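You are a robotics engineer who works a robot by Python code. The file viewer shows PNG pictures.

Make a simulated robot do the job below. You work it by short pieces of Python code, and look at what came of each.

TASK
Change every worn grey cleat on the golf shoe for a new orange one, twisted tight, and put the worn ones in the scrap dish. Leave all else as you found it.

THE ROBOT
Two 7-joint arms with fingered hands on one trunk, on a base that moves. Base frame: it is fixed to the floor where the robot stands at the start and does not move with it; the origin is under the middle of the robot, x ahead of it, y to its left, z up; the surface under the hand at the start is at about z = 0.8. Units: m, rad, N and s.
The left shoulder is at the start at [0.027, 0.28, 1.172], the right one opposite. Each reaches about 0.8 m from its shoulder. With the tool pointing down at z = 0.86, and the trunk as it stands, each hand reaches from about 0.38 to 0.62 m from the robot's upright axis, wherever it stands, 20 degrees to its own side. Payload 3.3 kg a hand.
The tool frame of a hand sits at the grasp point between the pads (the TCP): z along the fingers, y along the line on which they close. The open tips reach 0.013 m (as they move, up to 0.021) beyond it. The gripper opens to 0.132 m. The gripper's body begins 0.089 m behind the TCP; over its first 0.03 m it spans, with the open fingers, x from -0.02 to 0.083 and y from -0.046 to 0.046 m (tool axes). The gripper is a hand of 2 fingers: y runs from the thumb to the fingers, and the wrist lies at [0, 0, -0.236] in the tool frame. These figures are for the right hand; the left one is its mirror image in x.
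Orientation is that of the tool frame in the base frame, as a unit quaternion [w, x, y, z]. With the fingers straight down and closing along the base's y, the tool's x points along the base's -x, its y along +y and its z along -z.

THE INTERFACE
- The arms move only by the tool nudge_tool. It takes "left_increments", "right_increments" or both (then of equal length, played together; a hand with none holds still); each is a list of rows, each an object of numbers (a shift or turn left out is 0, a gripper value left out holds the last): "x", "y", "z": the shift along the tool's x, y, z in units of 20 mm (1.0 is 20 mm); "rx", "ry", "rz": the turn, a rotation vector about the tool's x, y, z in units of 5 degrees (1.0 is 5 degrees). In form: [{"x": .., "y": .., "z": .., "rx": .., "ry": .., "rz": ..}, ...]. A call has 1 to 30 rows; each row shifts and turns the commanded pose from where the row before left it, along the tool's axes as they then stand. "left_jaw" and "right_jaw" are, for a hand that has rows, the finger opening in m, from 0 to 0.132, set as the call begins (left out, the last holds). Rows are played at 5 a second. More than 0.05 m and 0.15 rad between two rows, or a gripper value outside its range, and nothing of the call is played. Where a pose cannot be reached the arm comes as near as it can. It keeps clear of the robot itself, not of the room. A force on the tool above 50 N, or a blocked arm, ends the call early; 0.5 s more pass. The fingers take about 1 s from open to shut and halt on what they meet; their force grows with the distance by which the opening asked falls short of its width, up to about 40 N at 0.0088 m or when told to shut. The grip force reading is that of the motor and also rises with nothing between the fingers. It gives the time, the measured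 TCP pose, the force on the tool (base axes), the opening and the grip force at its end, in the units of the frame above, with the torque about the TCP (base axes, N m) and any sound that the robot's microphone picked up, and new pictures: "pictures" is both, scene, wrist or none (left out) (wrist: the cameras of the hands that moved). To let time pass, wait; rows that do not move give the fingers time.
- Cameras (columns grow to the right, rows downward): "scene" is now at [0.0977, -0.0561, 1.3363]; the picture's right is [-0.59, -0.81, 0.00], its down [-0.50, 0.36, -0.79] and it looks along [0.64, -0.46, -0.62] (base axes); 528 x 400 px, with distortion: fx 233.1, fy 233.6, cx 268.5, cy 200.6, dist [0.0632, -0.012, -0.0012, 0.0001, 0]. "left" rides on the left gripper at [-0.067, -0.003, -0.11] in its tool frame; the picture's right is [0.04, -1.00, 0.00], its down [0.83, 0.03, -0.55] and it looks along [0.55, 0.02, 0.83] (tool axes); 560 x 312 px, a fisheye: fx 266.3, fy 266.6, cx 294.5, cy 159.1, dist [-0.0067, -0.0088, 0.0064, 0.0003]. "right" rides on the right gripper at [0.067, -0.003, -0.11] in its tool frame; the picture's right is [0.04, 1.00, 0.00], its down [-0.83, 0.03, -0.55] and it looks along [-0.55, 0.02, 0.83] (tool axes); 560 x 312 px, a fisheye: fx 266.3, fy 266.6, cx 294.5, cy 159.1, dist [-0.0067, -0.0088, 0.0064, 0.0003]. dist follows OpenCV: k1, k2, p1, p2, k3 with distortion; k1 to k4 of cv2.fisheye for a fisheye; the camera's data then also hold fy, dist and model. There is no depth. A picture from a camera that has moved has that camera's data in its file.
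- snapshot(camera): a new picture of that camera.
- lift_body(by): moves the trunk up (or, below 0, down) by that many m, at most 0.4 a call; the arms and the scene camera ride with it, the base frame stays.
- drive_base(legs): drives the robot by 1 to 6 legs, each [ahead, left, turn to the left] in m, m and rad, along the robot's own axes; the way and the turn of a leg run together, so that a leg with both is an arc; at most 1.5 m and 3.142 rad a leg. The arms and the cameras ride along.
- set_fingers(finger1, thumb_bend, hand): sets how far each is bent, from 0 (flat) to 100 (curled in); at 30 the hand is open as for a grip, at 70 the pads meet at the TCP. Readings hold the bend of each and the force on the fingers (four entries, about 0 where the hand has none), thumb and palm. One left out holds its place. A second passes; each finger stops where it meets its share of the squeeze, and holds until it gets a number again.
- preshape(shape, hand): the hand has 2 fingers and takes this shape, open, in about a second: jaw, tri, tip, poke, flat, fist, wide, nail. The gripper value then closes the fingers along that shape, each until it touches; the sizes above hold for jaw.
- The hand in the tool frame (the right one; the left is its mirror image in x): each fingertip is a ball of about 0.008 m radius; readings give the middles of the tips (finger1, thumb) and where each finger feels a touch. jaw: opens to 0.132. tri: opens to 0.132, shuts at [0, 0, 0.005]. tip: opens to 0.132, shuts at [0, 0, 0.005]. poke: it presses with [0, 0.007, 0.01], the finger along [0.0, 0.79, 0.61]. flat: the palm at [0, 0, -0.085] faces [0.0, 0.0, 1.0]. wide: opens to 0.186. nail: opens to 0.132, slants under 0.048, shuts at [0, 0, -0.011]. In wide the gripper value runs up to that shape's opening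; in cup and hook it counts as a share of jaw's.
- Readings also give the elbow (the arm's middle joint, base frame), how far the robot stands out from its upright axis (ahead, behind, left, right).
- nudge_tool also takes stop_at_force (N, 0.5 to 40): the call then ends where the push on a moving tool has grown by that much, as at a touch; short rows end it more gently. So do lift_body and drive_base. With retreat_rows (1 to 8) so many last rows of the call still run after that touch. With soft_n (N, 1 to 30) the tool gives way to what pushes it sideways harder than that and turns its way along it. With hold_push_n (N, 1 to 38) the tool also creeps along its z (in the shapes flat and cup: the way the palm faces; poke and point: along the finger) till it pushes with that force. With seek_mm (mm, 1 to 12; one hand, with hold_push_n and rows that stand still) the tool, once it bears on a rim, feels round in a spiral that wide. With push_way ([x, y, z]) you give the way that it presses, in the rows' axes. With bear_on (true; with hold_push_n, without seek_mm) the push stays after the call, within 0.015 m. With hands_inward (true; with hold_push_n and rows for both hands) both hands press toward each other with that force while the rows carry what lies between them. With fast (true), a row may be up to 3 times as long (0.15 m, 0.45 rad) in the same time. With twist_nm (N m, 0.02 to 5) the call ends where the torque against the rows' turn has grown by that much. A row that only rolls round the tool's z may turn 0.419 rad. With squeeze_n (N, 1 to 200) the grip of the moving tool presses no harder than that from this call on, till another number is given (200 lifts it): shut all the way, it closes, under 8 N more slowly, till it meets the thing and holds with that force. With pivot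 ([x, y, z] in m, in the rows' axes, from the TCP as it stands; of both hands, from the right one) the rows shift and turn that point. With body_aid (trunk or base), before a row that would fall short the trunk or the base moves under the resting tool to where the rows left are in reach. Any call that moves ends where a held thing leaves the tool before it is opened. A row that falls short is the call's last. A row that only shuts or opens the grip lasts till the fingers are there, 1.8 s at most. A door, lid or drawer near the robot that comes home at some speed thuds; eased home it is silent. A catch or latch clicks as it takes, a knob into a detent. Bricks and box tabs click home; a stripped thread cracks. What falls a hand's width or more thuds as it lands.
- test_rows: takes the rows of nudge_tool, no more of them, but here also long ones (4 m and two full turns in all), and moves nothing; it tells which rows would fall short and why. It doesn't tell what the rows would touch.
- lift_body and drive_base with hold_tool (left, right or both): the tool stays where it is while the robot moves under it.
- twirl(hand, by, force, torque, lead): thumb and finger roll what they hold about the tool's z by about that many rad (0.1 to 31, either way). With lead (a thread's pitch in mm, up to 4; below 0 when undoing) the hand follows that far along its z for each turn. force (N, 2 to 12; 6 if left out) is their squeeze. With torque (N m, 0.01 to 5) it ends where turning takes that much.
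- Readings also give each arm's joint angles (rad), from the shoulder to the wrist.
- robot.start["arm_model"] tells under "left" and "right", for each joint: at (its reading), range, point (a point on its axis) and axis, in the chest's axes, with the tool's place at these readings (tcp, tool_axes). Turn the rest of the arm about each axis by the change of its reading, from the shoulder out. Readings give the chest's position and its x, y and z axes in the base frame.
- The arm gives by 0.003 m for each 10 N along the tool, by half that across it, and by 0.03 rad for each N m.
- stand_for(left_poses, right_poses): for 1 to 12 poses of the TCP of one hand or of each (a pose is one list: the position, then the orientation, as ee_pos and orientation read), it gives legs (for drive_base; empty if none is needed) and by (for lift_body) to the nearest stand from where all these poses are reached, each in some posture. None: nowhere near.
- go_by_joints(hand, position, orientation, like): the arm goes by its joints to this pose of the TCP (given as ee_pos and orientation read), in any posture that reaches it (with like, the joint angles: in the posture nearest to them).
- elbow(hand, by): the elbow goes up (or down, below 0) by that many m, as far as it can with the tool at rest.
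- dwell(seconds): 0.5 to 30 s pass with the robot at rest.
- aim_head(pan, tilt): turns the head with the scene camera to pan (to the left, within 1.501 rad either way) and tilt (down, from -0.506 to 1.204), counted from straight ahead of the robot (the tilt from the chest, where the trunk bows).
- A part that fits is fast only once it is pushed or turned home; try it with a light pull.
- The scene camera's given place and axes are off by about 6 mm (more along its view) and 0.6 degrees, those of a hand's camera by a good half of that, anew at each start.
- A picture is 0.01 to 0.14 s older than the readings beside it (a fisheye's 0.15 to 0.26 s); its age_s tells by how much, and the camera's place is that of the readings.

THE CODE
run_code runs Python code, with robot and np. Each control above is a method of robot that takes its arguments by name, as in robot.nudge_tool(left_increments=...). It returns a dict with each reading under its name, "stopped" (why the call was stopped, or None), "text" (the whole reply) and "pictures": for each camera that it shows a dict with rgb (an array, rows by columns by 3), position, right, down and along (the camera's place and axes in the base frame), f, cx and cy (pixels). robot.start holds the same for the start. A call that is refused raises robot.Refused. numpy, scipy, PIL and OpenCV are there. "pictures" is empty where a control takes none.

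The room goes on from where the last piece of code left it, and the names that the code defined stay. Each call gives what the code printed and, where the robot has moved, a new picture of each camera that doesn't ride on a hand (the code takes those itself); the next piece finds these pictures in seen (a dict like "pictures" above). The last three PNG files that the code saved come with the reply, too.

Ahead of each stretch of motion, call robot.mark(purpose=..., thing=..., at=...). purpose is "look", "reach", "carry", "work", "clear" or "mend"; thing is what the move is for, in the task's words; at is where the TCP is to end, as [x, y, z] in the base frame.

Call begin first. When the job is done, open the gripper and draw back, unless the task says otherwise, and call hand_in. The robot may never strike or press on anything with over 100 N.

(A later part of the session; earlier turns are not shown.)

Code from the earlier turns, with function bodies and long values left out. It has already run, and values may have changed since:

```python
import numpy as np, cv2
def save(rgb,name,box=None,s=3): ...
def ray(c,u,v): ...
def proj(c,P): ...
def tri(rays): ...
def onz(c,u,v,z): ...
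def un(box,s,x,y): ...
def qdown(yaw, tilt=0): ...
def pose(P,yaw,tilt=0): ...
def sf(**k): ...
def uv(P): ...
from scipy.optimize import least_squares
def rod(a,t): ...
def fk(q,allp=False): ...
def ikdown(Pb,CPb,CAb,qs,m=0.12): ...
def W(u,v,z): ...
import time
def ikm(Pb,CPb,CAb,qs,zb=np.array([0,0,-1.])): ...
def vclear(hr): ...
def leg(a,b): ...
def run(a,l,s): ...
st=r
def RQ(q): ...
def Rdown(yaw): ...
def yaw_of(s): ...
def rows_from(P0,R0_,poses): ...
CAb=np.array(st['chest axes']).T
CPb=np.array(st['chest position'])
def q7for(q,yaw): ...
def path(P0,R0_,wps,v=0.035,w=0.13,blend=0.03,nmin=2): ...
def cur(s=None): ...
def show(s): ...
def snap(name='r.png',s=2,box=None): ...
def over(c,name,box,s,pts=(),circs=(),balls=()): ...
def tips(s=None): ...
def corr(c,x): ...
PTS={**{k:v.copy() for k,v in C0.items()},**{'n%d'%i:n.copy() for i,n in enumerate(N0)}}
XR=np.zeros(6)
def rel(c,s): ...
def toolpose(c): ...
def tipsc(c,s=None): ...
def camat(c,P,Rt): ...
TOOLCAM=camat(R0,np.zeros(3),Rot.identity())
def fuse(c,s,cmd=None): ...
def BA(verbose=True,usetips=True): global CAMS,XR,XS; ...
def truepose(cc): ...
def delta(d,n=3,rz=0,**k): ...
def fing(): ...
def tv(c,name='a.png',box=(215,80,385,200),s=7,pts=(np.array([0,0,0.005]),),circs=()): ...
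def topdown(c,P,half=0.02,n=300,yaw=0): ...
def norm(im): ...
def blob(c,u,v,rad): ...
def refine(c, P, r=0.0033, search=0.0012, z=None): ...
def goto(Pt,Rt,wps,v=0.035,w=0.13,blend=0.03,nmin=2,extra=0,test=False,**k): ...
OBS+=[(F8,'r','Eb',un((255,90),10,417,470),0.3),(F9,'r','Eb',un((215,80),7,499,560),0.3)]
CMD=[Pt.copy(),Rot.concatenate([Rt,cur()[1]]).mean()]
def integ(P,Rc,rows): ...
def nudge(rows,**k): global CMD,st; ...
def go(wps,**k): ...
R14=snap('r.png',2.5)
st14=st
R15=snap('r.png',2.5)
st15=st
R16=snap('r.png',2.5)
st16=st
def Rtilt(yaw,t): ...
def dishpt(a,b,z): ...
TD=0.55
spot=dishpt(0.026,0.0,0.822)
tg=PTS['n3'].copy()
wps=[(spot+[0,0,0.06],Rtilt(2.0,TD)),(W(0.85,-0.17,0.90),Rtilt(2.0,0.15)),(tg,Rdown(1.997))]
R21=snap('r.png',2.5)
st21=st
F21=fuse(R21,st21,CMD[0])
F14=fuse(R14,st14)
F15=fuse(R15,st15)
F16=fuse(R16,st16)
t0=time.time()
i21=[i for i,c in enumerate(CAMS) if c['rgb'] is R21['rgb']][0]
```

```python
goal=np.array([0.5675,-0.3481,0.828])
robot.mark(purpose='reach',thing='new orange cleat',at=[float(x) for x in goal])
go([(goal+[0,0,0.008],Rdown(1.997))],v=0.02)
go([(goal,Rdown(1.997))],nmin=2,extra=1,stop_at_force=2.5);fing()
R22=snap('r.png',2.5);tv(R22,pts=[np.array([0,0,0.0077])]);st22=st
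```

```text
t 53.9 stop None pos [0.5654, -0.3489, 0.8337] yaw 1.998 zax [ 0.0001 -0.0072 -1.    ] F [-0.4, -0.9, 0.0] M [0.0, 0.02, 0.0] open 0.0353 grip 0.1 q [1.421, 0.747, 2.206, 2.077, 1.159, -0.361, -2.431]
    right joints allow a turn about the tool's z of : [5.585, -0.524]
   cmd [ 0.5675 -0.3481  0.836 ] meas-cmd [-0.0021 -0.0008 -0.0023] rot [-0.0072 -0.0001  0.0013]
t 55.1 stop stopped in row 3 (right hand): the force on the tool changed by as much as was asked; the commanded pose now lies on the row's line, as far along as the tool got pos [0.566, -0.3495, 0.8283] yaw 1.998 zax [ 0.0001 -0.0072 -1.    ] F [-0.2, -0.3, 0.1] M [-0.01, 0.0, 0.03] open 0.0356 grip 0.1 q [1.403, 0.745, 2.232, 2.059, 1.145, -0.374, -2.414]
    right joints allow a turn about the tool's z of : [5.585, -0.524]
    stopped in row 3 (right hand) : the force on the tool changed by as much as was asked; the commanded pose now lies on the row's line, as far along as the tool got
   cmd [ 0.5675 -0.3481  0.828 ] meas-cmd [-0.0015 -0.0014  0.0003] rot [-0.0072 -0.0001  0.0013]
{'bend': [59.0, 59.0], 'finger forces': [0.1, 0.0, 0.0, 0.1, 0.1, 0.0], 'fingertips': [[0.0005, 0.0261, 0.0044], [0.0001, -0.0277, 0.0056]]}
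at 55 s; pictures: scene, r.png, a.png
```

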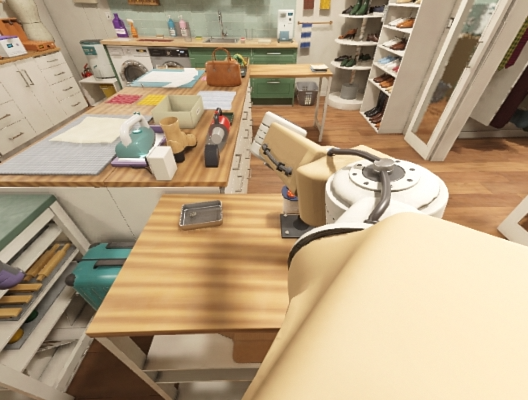

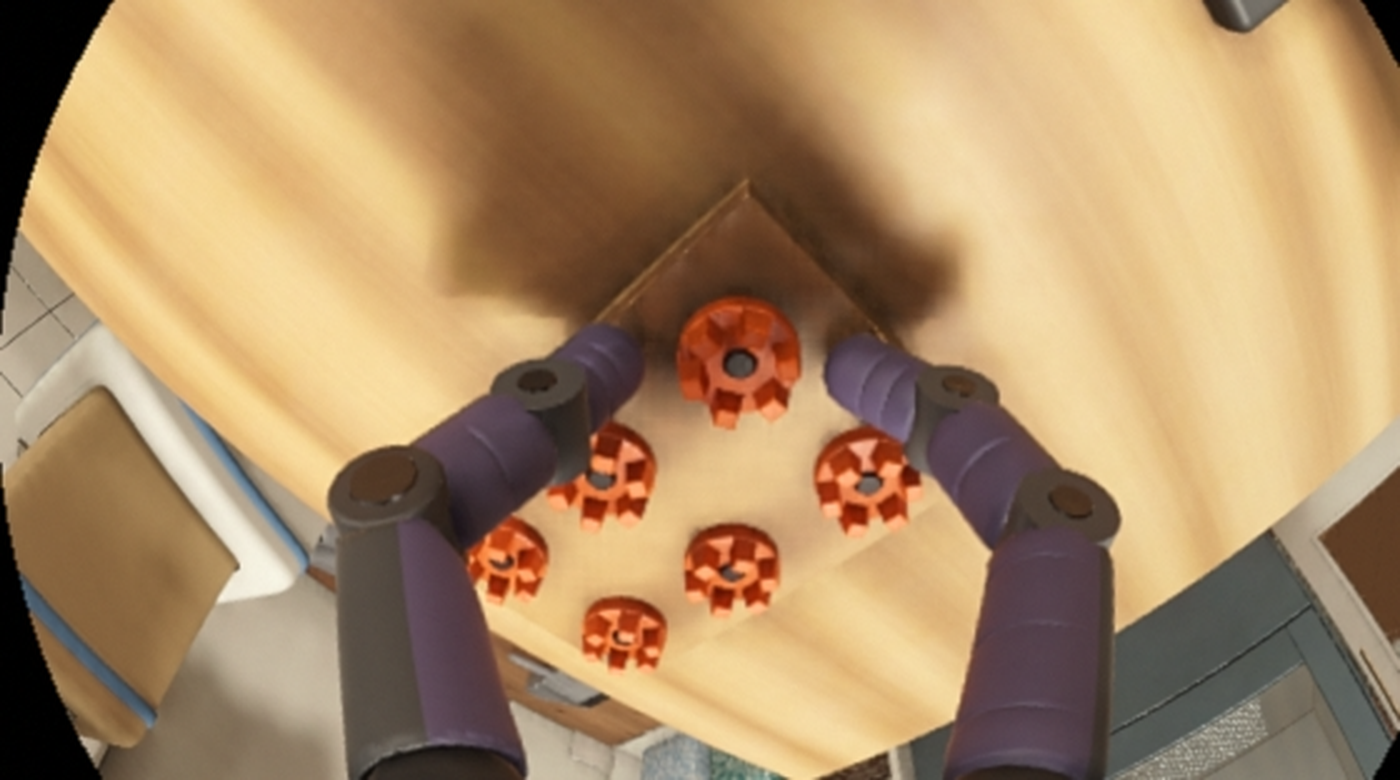

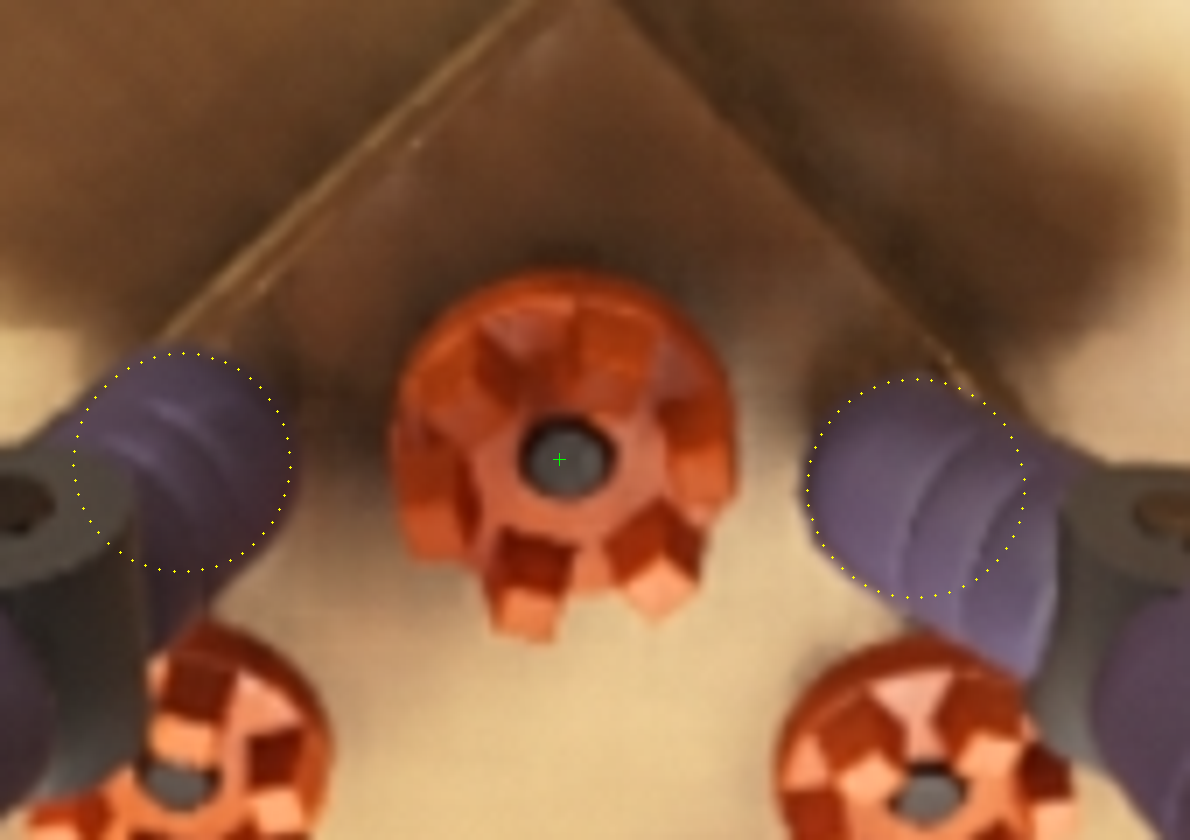

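```python
CMD[0][2]=0.8288
robot.mark(purpose='reach',thing='new orange cleat',at=[float(x) for x in CMD[0]])
nudge([{'y':0.045,'z':-0.02},{},{}],right_jaw=0.0,squeeze_n=18);fing()
R23=snap('r.png',2.5);tv(R23,'b.png',pts=[np.array([0,0,0.0077])])
robot.mark(purpose='carry',thing='new orange cleat',at=[0.5765,-0.5364,1.005])
nudge([{'z':-0.2},{'z':-0.4},{'z':-0.6}],stop_at_force=10);fing()
R24=snap('r.png',2.5);tv(R24,pts=[np.array([0,0,0.0077])])
```

```text
t 56.6 stop None pos [0.5661, -0.3491, 0.8301] yaw 1.998 zax [ 0.0001 -0.0072 -1.    ] F [0.1, 0.7, -0.1] M [-0.03, -0.01, 0.03] open 0.02 grip 18.0 q [1.401, 0.749, 2.232, 2.058, 1.145, -0.372, -2.416]
    left_mean force : [-0.04, 0.08, 0.38]
    right_mean force : [0.37, 0.06, 0.15]
    right_touch : [[-0.0005, 0.0133, 0.0051], [0.0, -0.0108, 0.0052]]
    right joints allow a turn about the tool's z of : [5.585, -0.524]
   cmd [ 0.5667 -0.3485  0.8292] meas-cmd [-0.0006 -0.0006  0.0009] rot [-0.0072 -0.0001  0.0013]
{'bend': [64.0, 65.0], 'finger forces': [17.0, 0.0, 0.1, 0.0, 16.8, 0.1], 'fingertips': [[-0.0005, 0.0179, 0.005], [-0.0005, -0.016, 0.0047]], 'touch': [[-0.0005, 0.0133, 0.0051], [0.0, -0.0108, 0.0052]]}
t 58.0 stop None pos [0.5665, -0.3485, 0.8537] yaw 1.998 zax [-0.0016 -0.0061 -1.    ] F [0.4, -1.0, 0.8] M [0.0, 0.02, -0.02] open 0.0196 grip 17.8 q [1.464, 0.742, 2.126, 2.128, 1.206, -0.33, -2.477]
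    right_touch : [[-0.0009, 0.015, 0.0042], [-0.0003, -0.011, 0.0046]]
    right joints allow a turn about the tool's z of : [5.585, -0.524]
   cmd [ 0.5667 -0.3485  0.8532] meas-cmd [-0.0002 -0.      0.0005] rot [-0.0061  0.0016  0.0013]
{'bend': [64.0, 65.0], 'finger forces': [16.7, 0.0, 0.0, 0.0, 16.8, 0.0], 'fingertips': [[-0.0005, 0.0179, 0.005], [-0.0005, -0.016, 0.0047]], 'touch': [[-0.0009, 0.015, 0.0042], [-0.0003, -0.011, 0.0046]]}
at 58 s; pictures: scene, b.png, r.png, a.png
```

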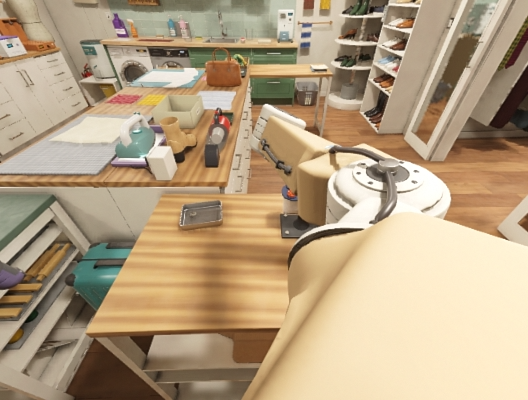

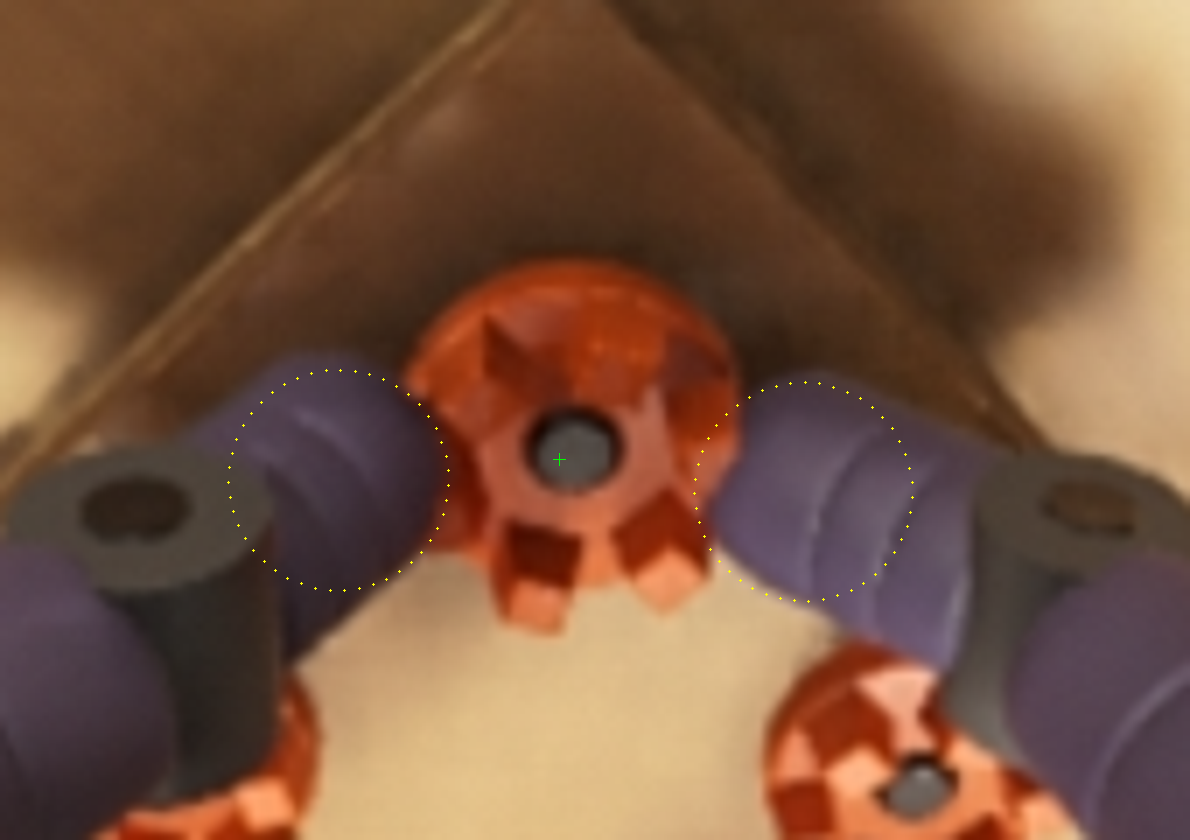

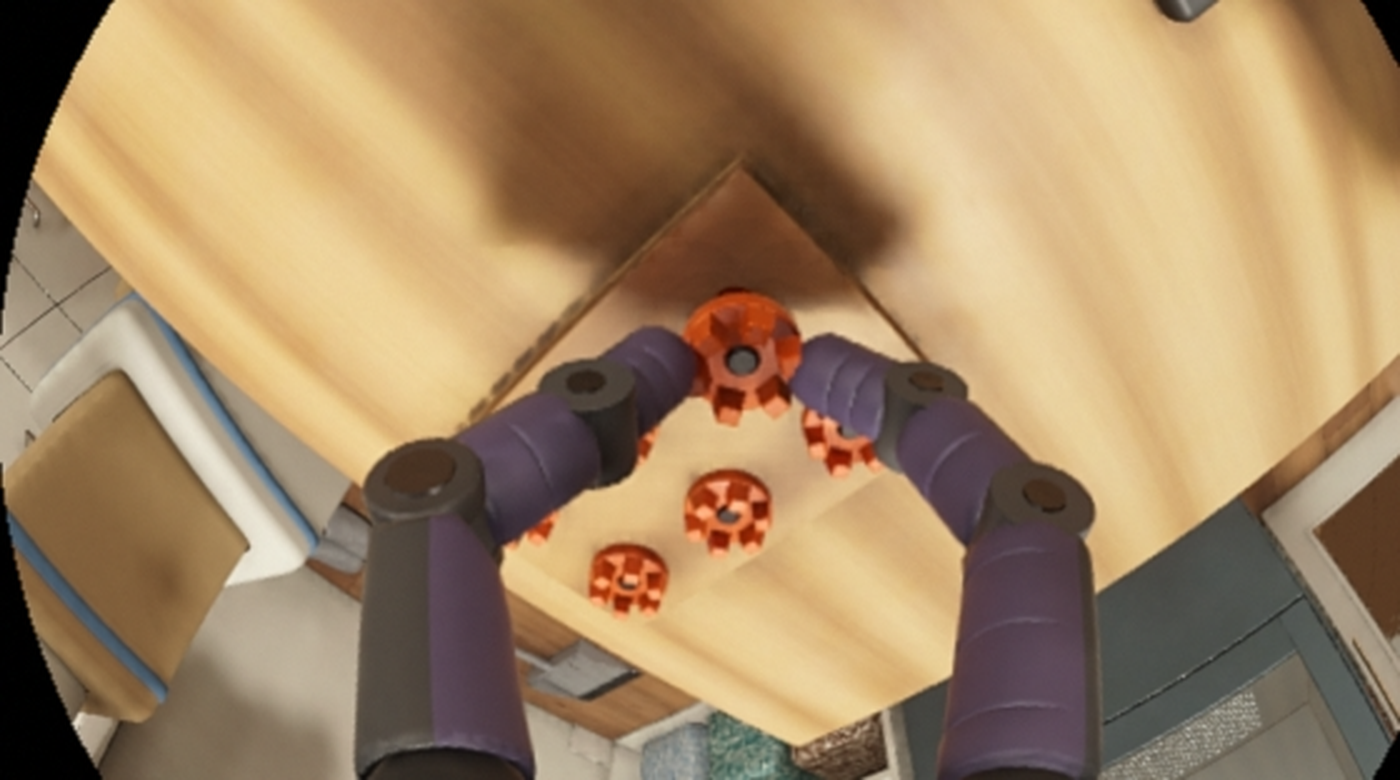

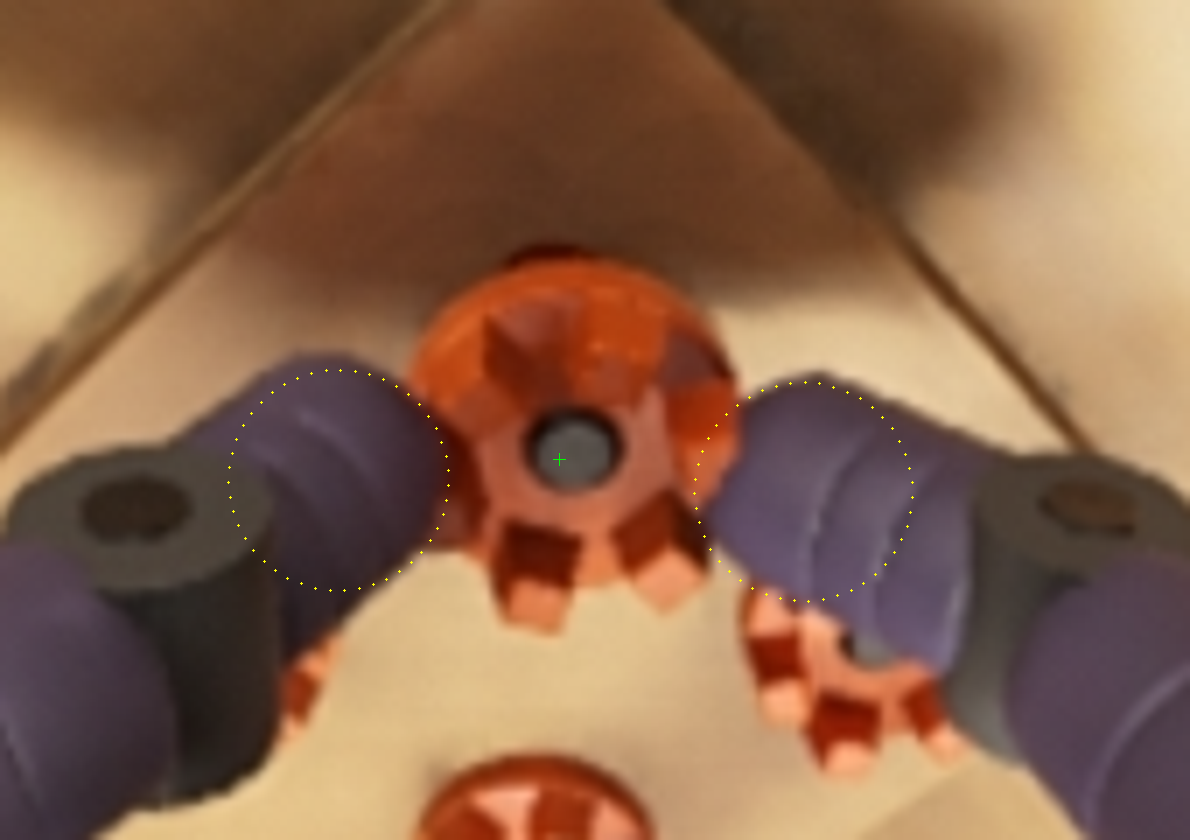

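```python
YI=1.997
off=np.array([0,0.00105,0])
SE=np.array([0.5766,-0.5364])
hv=np.r_[SE-Rdown(YI).apply(off)[:2],1.015]
go([(W(0.665,-0.15,0.99),Rdown(YI)),(W(0.70,-0.24,1.04),Rdown(YI)),(hv+[0,0,0.015],Rdown(YI)),(hv,Rdown(YI))],extra=1,blend=0.02)
R25=snap('r.png',2.5);st25=st;F25=fuse(R25,st25,CMD[0])
over(corr(F25,XR),'a.png',(215,50,385,190),7,circs=[(np.r_[SE,0.9708],0.015),(np.r_[SE,0.9652],0.015)],pts=[np.r_[SE,0.9708]]+[PTS[k] for k in ('o2','o3','F')])
```

```text
t 60.7 stop None pos [0.5772, -0.5367, 1.0175] yaw 1.998 zax [ 0.0012 -0.0055 -1.    ] F [0.0, 0.7, 0.3] M [0.01, 0.0, -0.01] open 0.0196 grip 18.2 q [2.101, 0.576, 1.677, 1.614, 1.141, 0.401, -1.899]
    right_touch : [[0.0005, 0.0141, 0.0044], [0.0002, -0.0096, 0.0048]]
    right joints allow a turn about the tool's z of : [5.411, -1.222]
   cmd [ 0.5776 -0.536   1.015 ] meas-cmd [-0.0004 -0.0007  0.0025] rot [-0.0055 -0.0012  0.0013]
at 61 s; pictures: scene, r.png, a.png
```

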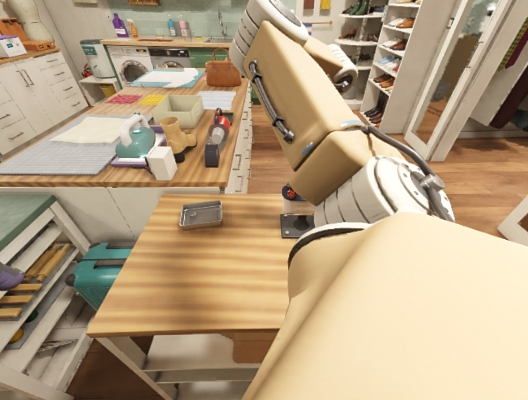

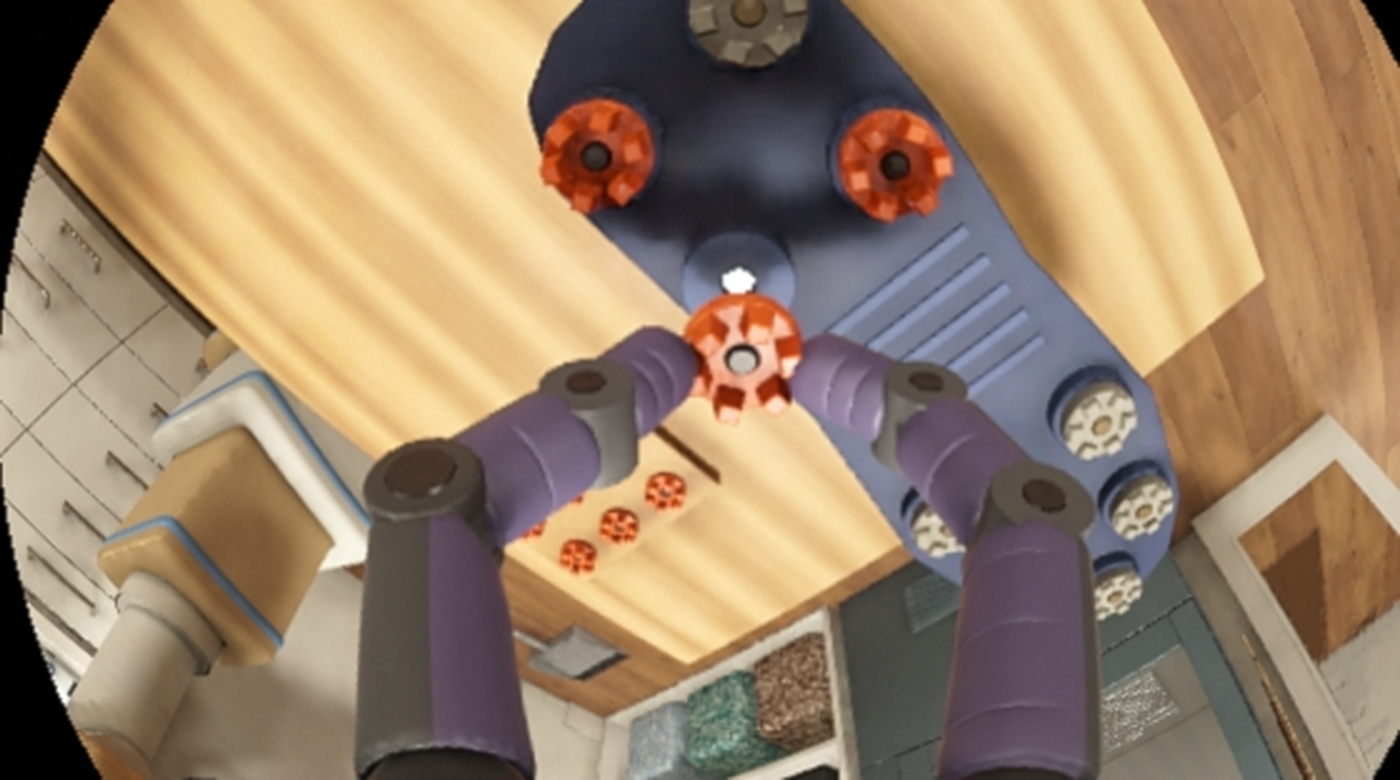

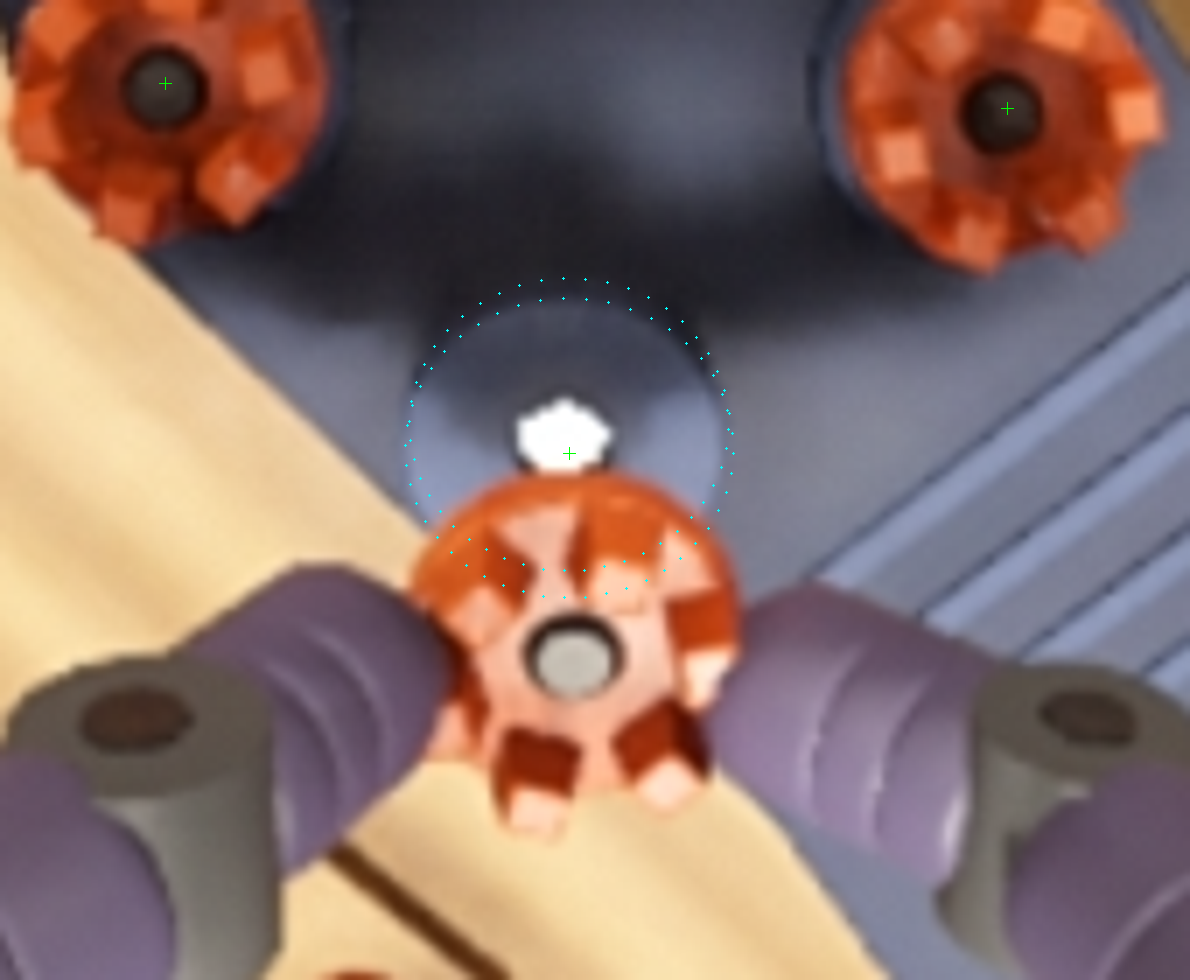

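```python
def pnp(c,obs,sp_=0.0012):
    """c fused cam; obs list of (P,(u,v),sigma). returns true tool pose"""
    def f(x):
        cc=corr(c,XR+x)
        return np.concatenate([(proj(cc,P)[0]-q)/s for P,q,s in obs]+[x/([sp_]*3+[0.0015]*3)])
    s=least_squares(f,np.zeros(6),x_scale=0.001);print('pnp res',np.round(s.fun[:-6],1))
    cc=corr(c,XR+s.x);return truepose(cc)+(cc,)
def held(u,v,z):
    o,d=ray(corr(TOOLCAM,XR),u,v);return o+d*(z-o[2])/d[2]
ob=[(PTS[k],np.array(un((215,50),7,*q)),0.3) for k,q in {'o3':(163,88),'o2':(1002,113)}.items()]+[(PTS[k],np.array(un((0,0),2.5,*q)),0.6) for k,q in {'F':(748,11),'C':(1102,425),'B':(1145,513)}.items()]
Pt,Rt,cc=pnp(F25,ob);print(Pt,Pt-CMD[0],Rt.apply([0,0,1]))
h=held(*un((215,50),7,574,662),0.009);print(h)
# cleat axis point at the stem
now=Pt+Rt.apply(h+[0,0,0.008]);print(now,SE-now[:2])
d=np.r_[SE-now[:2],0]
goal=CMD[0]+d;goal[2]=CMD[0][2]+(0.9975-Pt[2])
robot.mark(purpose='carry',thing='new orange cleat',at=[float(goal[0]),float(goal[1]),0.987])
go([(goal,Rdown(YI))],v=0.012)
nudge([{'z':0.15}]*5,stop_at_force=3);fing()
R26=snap('r.png',2.5);tv(R26,pts=[np.array([0,0,0.009])]);st26=st
```

```text
pnp res [ 0.   0.2 -0.5 -0.   0.8 -0.8  0.6  1.  -0.3 -0.6]
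[ 0.5773 -0.5359  1.017 ] [-0.0003  0.      0.002 ] [ 0.0004 -0.0067 -1.    ]
[-0.0001  0.0011  0.009 ]
[ 0.5762 -0.5364  1.    ] [0.0004 0.    ]
t 61.7 stop None pos [0.5777, -0.5344, 0.9965] yaw 1.998 zax [ 0.0012 -0.0055 -1.    ] F [0.9, -0.5, -1.0] M [0.02, 0.01, -0.01] open 0.0196 grip 17.8 q [2.053, 0.595, 1.726, 1.611, 1.119, 0.358, -1.904]
    right_touch : [[0.0001, 0.0143, 0.0052], [0.0005, -0.0099, 0.0053]]
    right joints allow a turn about the tool's z of : [5.585, -1.222]
   cmd [ 0.5779 -0.5359  0.9955] meas-cmd [-0.0002  0.0015  0.001 ] rot [-0.0055 -0.0012  0.0013]
t 63.1 stop stopped in row 5 (right hand): the force on the tool changed by as much as was asked; the commanded pose now lies on the row's line, as far along as the tool got pos [0.5772, -0.5357, 0.9879] yaw 2.000 zax [-0.001  -0.0089 -1.    ] F [0.1, -0.9, 0.1] M [-0.05, 0.02, -0.01] open 0.0201 grip 17.9 q [2.032, 0.604, 1.749, 1.609, 1.11, 0.339, -1.904]
    right_touch : [[0.0, 0.0126, 0.0049], [0.0005, -0.0109, 0.004]]
    right joints allow a turn about the tool's z of : [5.585, -1.222]
    stopped in row 5 (right hand) : the force on the tool changed by as much as was asked; the commanded pose now lies on the row's line, as far along as the tool got
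   cmd [ 0.5779 -0.5359  0.9805] meas-cmd [-0.0007  0.0002  0.0074] rot [-0.0089  0.001   0.003 ]
{'bend': [64.0, 65.0], 'finger forces': [17.0, 0.1, 0.0, 0.0, 17.2, 0.0], 'fingertips': [[-0.0005, 0.0179, 0.005], [-0.0005, -0.016, 0.0047]], 'touch': [[0.0, 0.0126, 0.0049], [0.0005, -0.0109, 0.004]]}
at 63 s; pictures: scene, r.png, a.png
```

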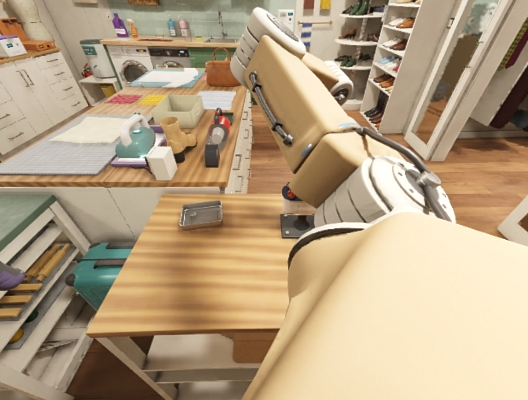

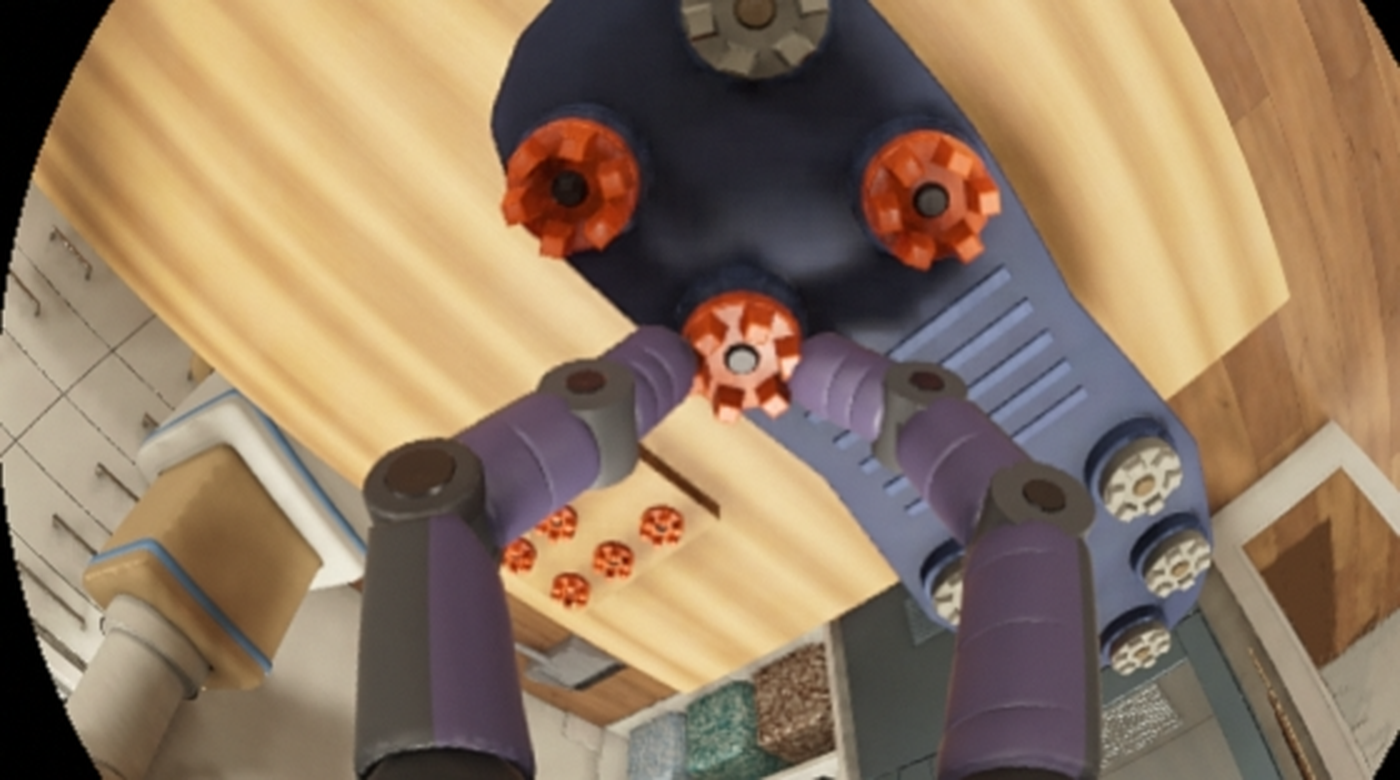

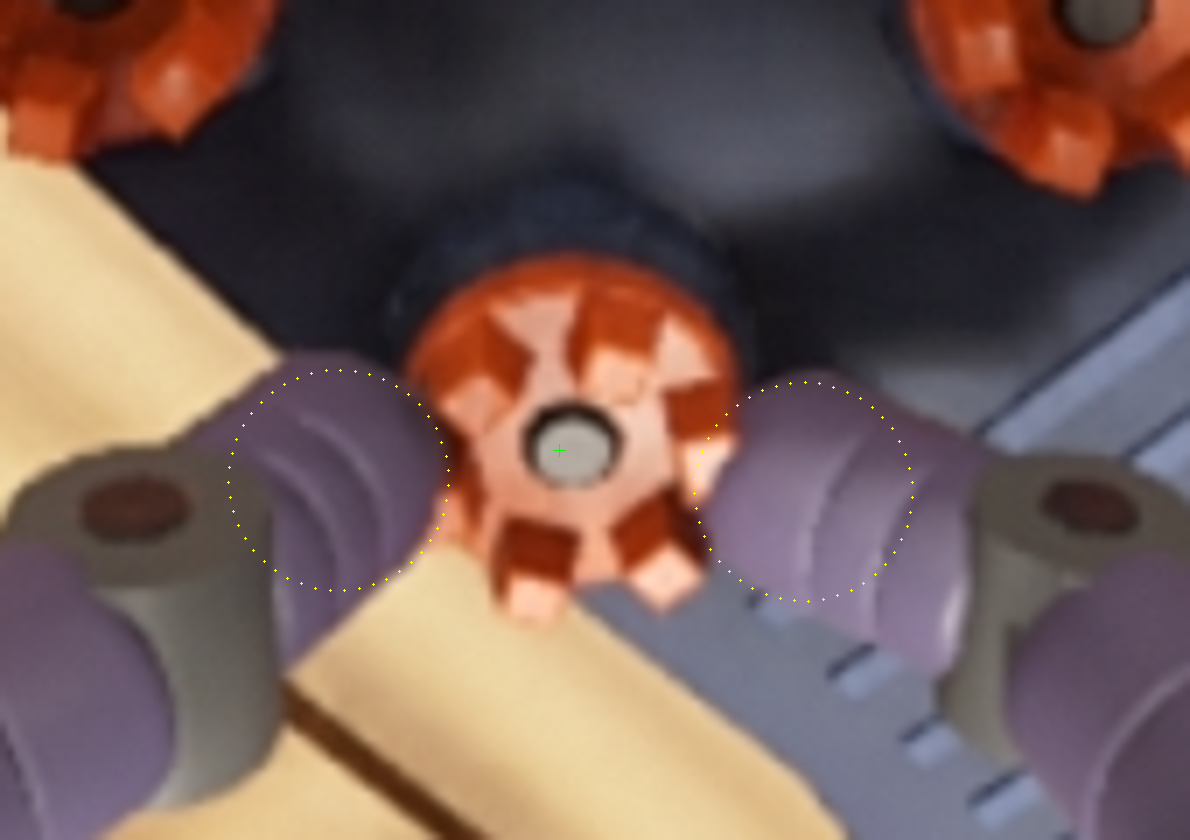

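```python
CMD[0][2]=0.9875
robot.mark(purpose='work',thing='new orange cleat',at=[0.5766,-0.5364,0.9855])
nudge([{'rz':1.5}]*16,hold_push_n=3,twist_nm=0.1,pivot=[0,0.001,0]);fing()
R27=snap('r.png',2.5);tv(R27,pts=[np.array([0,0,0.009])]);st27=st
```

```text
t 66.7 stop None pos [0.5755, -0.5372, 0.9874] yaw -0.098 zax [-0.0044 -0.0078 -1.    ] F [0.7, -2.5, 3.0] M [0.02, 0.03, 0.04] open 0.0202 grip 17.8 q [2.314, 0.653, 1.918, 1.663, 0.686, 0.478, 0.012]
    right_touch : [[-0.0002, 0.0126, 0.0047], [0.0004, -0.0109, 0.0057]]
    right joints allow a turn about the tool's z of : [3.491, -3.316]
   cmd [ 0.5779 -0.5359  0.9875] meas-cmd [-0.0024 -0.0013 -0.0001] rot [-0.0078  0.0044 -0.0006]
{'bend': [65.0, 65.0], 'finger forces': [16.2, 0.1, 0.0, 0.0, 19.1, 0.0], 'fingertips': [[0.0002, 0.0177, 0.004], [-0.0007, -0.0173, 0.0041]], 'touch': [[-0.0002, 0.0126, 0.0047], [0.0004, -0.0109, 0.0057]]}
at 67 s; pictures: scene, r.png, a.png
```

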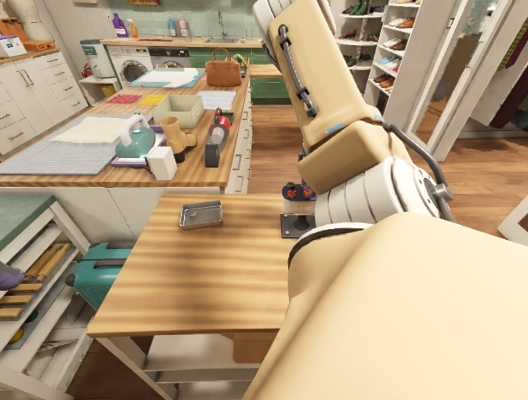

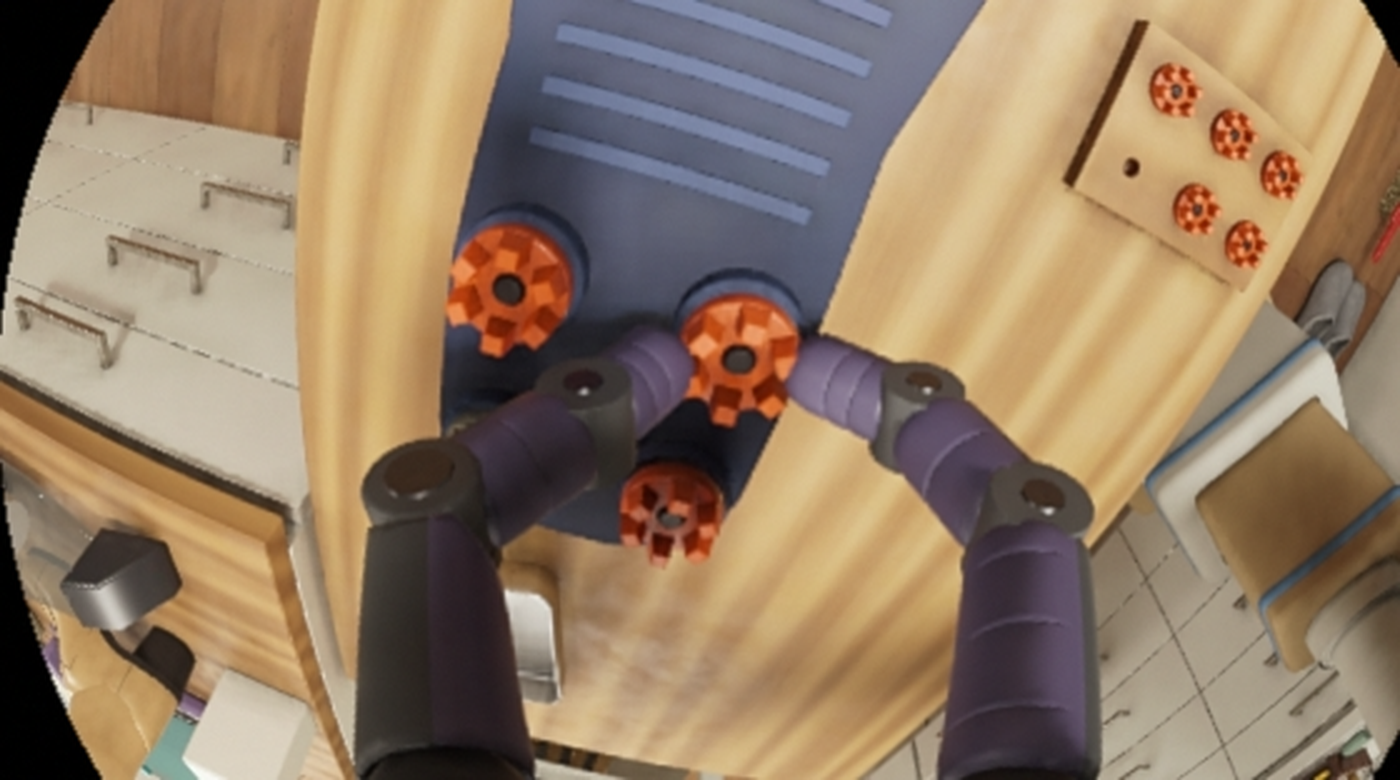

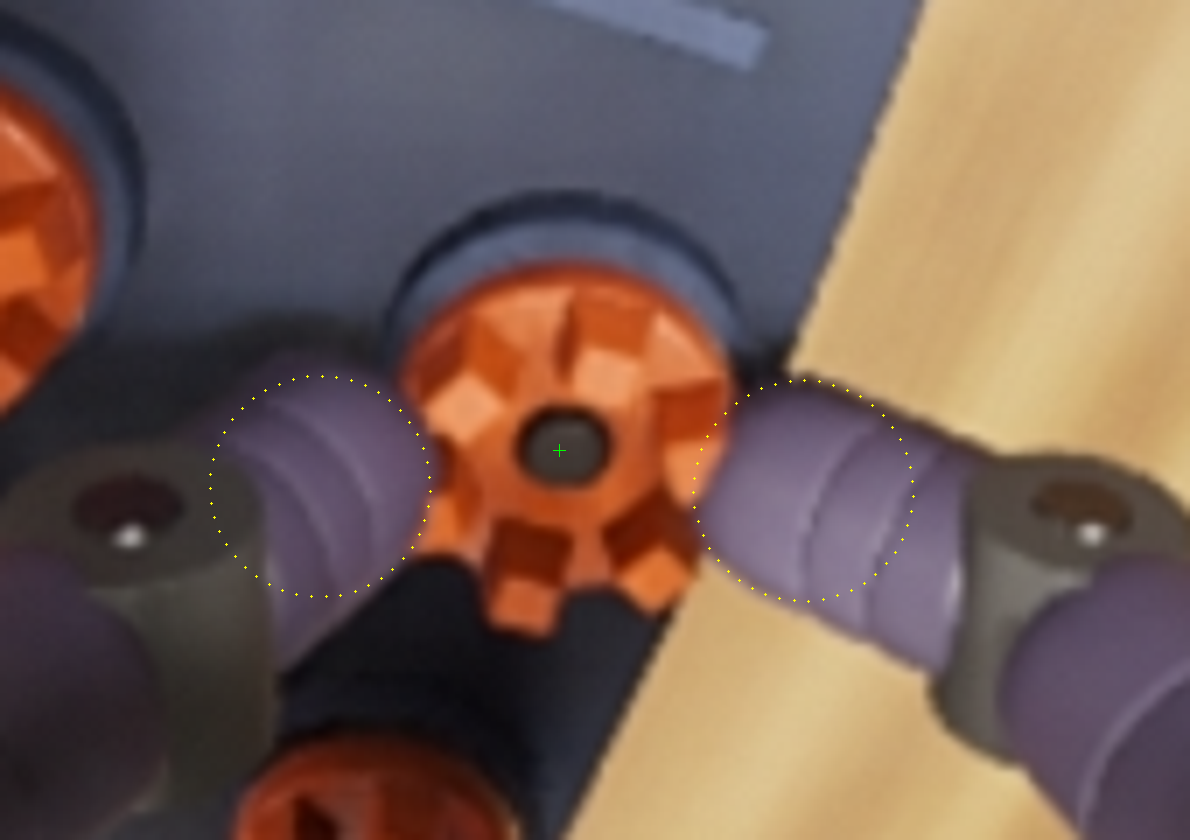

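```python
nudge([{'rz':1.5}]*20,hold_push_n=3,twist_nm=0.1,pivot=[0,0.0003,0]);fing()
R28=snap('r.png',2.5);tv(R28,pts=[np.array([0,0,0.009])]);st28=st
```

```text
t 71.3 stop stopped in row 20 (right hand): the torque grew by the amount asked; the commanded pose is now the measured one pos [0.5757, -0.5362, 0.9871] yaw -2.634 zax [-0.0019 -0.0005 -1.    ] F [1.0, 0.5, 0.5] M [0.01, -0.02, -0.01] open 0.0202 grip 18.3 q [2.683, 0.775, 2.115, 1.7, 0.072, 0.555, 2.265]
    right_touch : [[0.0004, 0.0136, 0.0046], [0.0001, -0.0111, 0.0048]]
    right joints allow a turn about the tool's z of : [0.873, -5.76]
    stopped in row 20 (right hand) : the torque grew by the amount asked; the commanded pose is now the measured one
   cmd [ 0.5779 -0.5359  0.9875] meas-cmd [-0.0022 -0.0003 -0.0004] rot [-0.0004  0.002   0.0812]
{'bend': [64.0, 65.0], 'finger forces': [17.1, 0.1, 0.0, 0.0, 16.9, 0.0], 'fingertips': [[0.0002, 0.0177, 0.004], [-0.0005, -0.0159, 0.0044]], 'touch': [[0.0004, 0.0136, 0.0046], [0.0001, -0.0111, 0.0048]]}
at 71 s; pictures: scene, r.png, a.png
```

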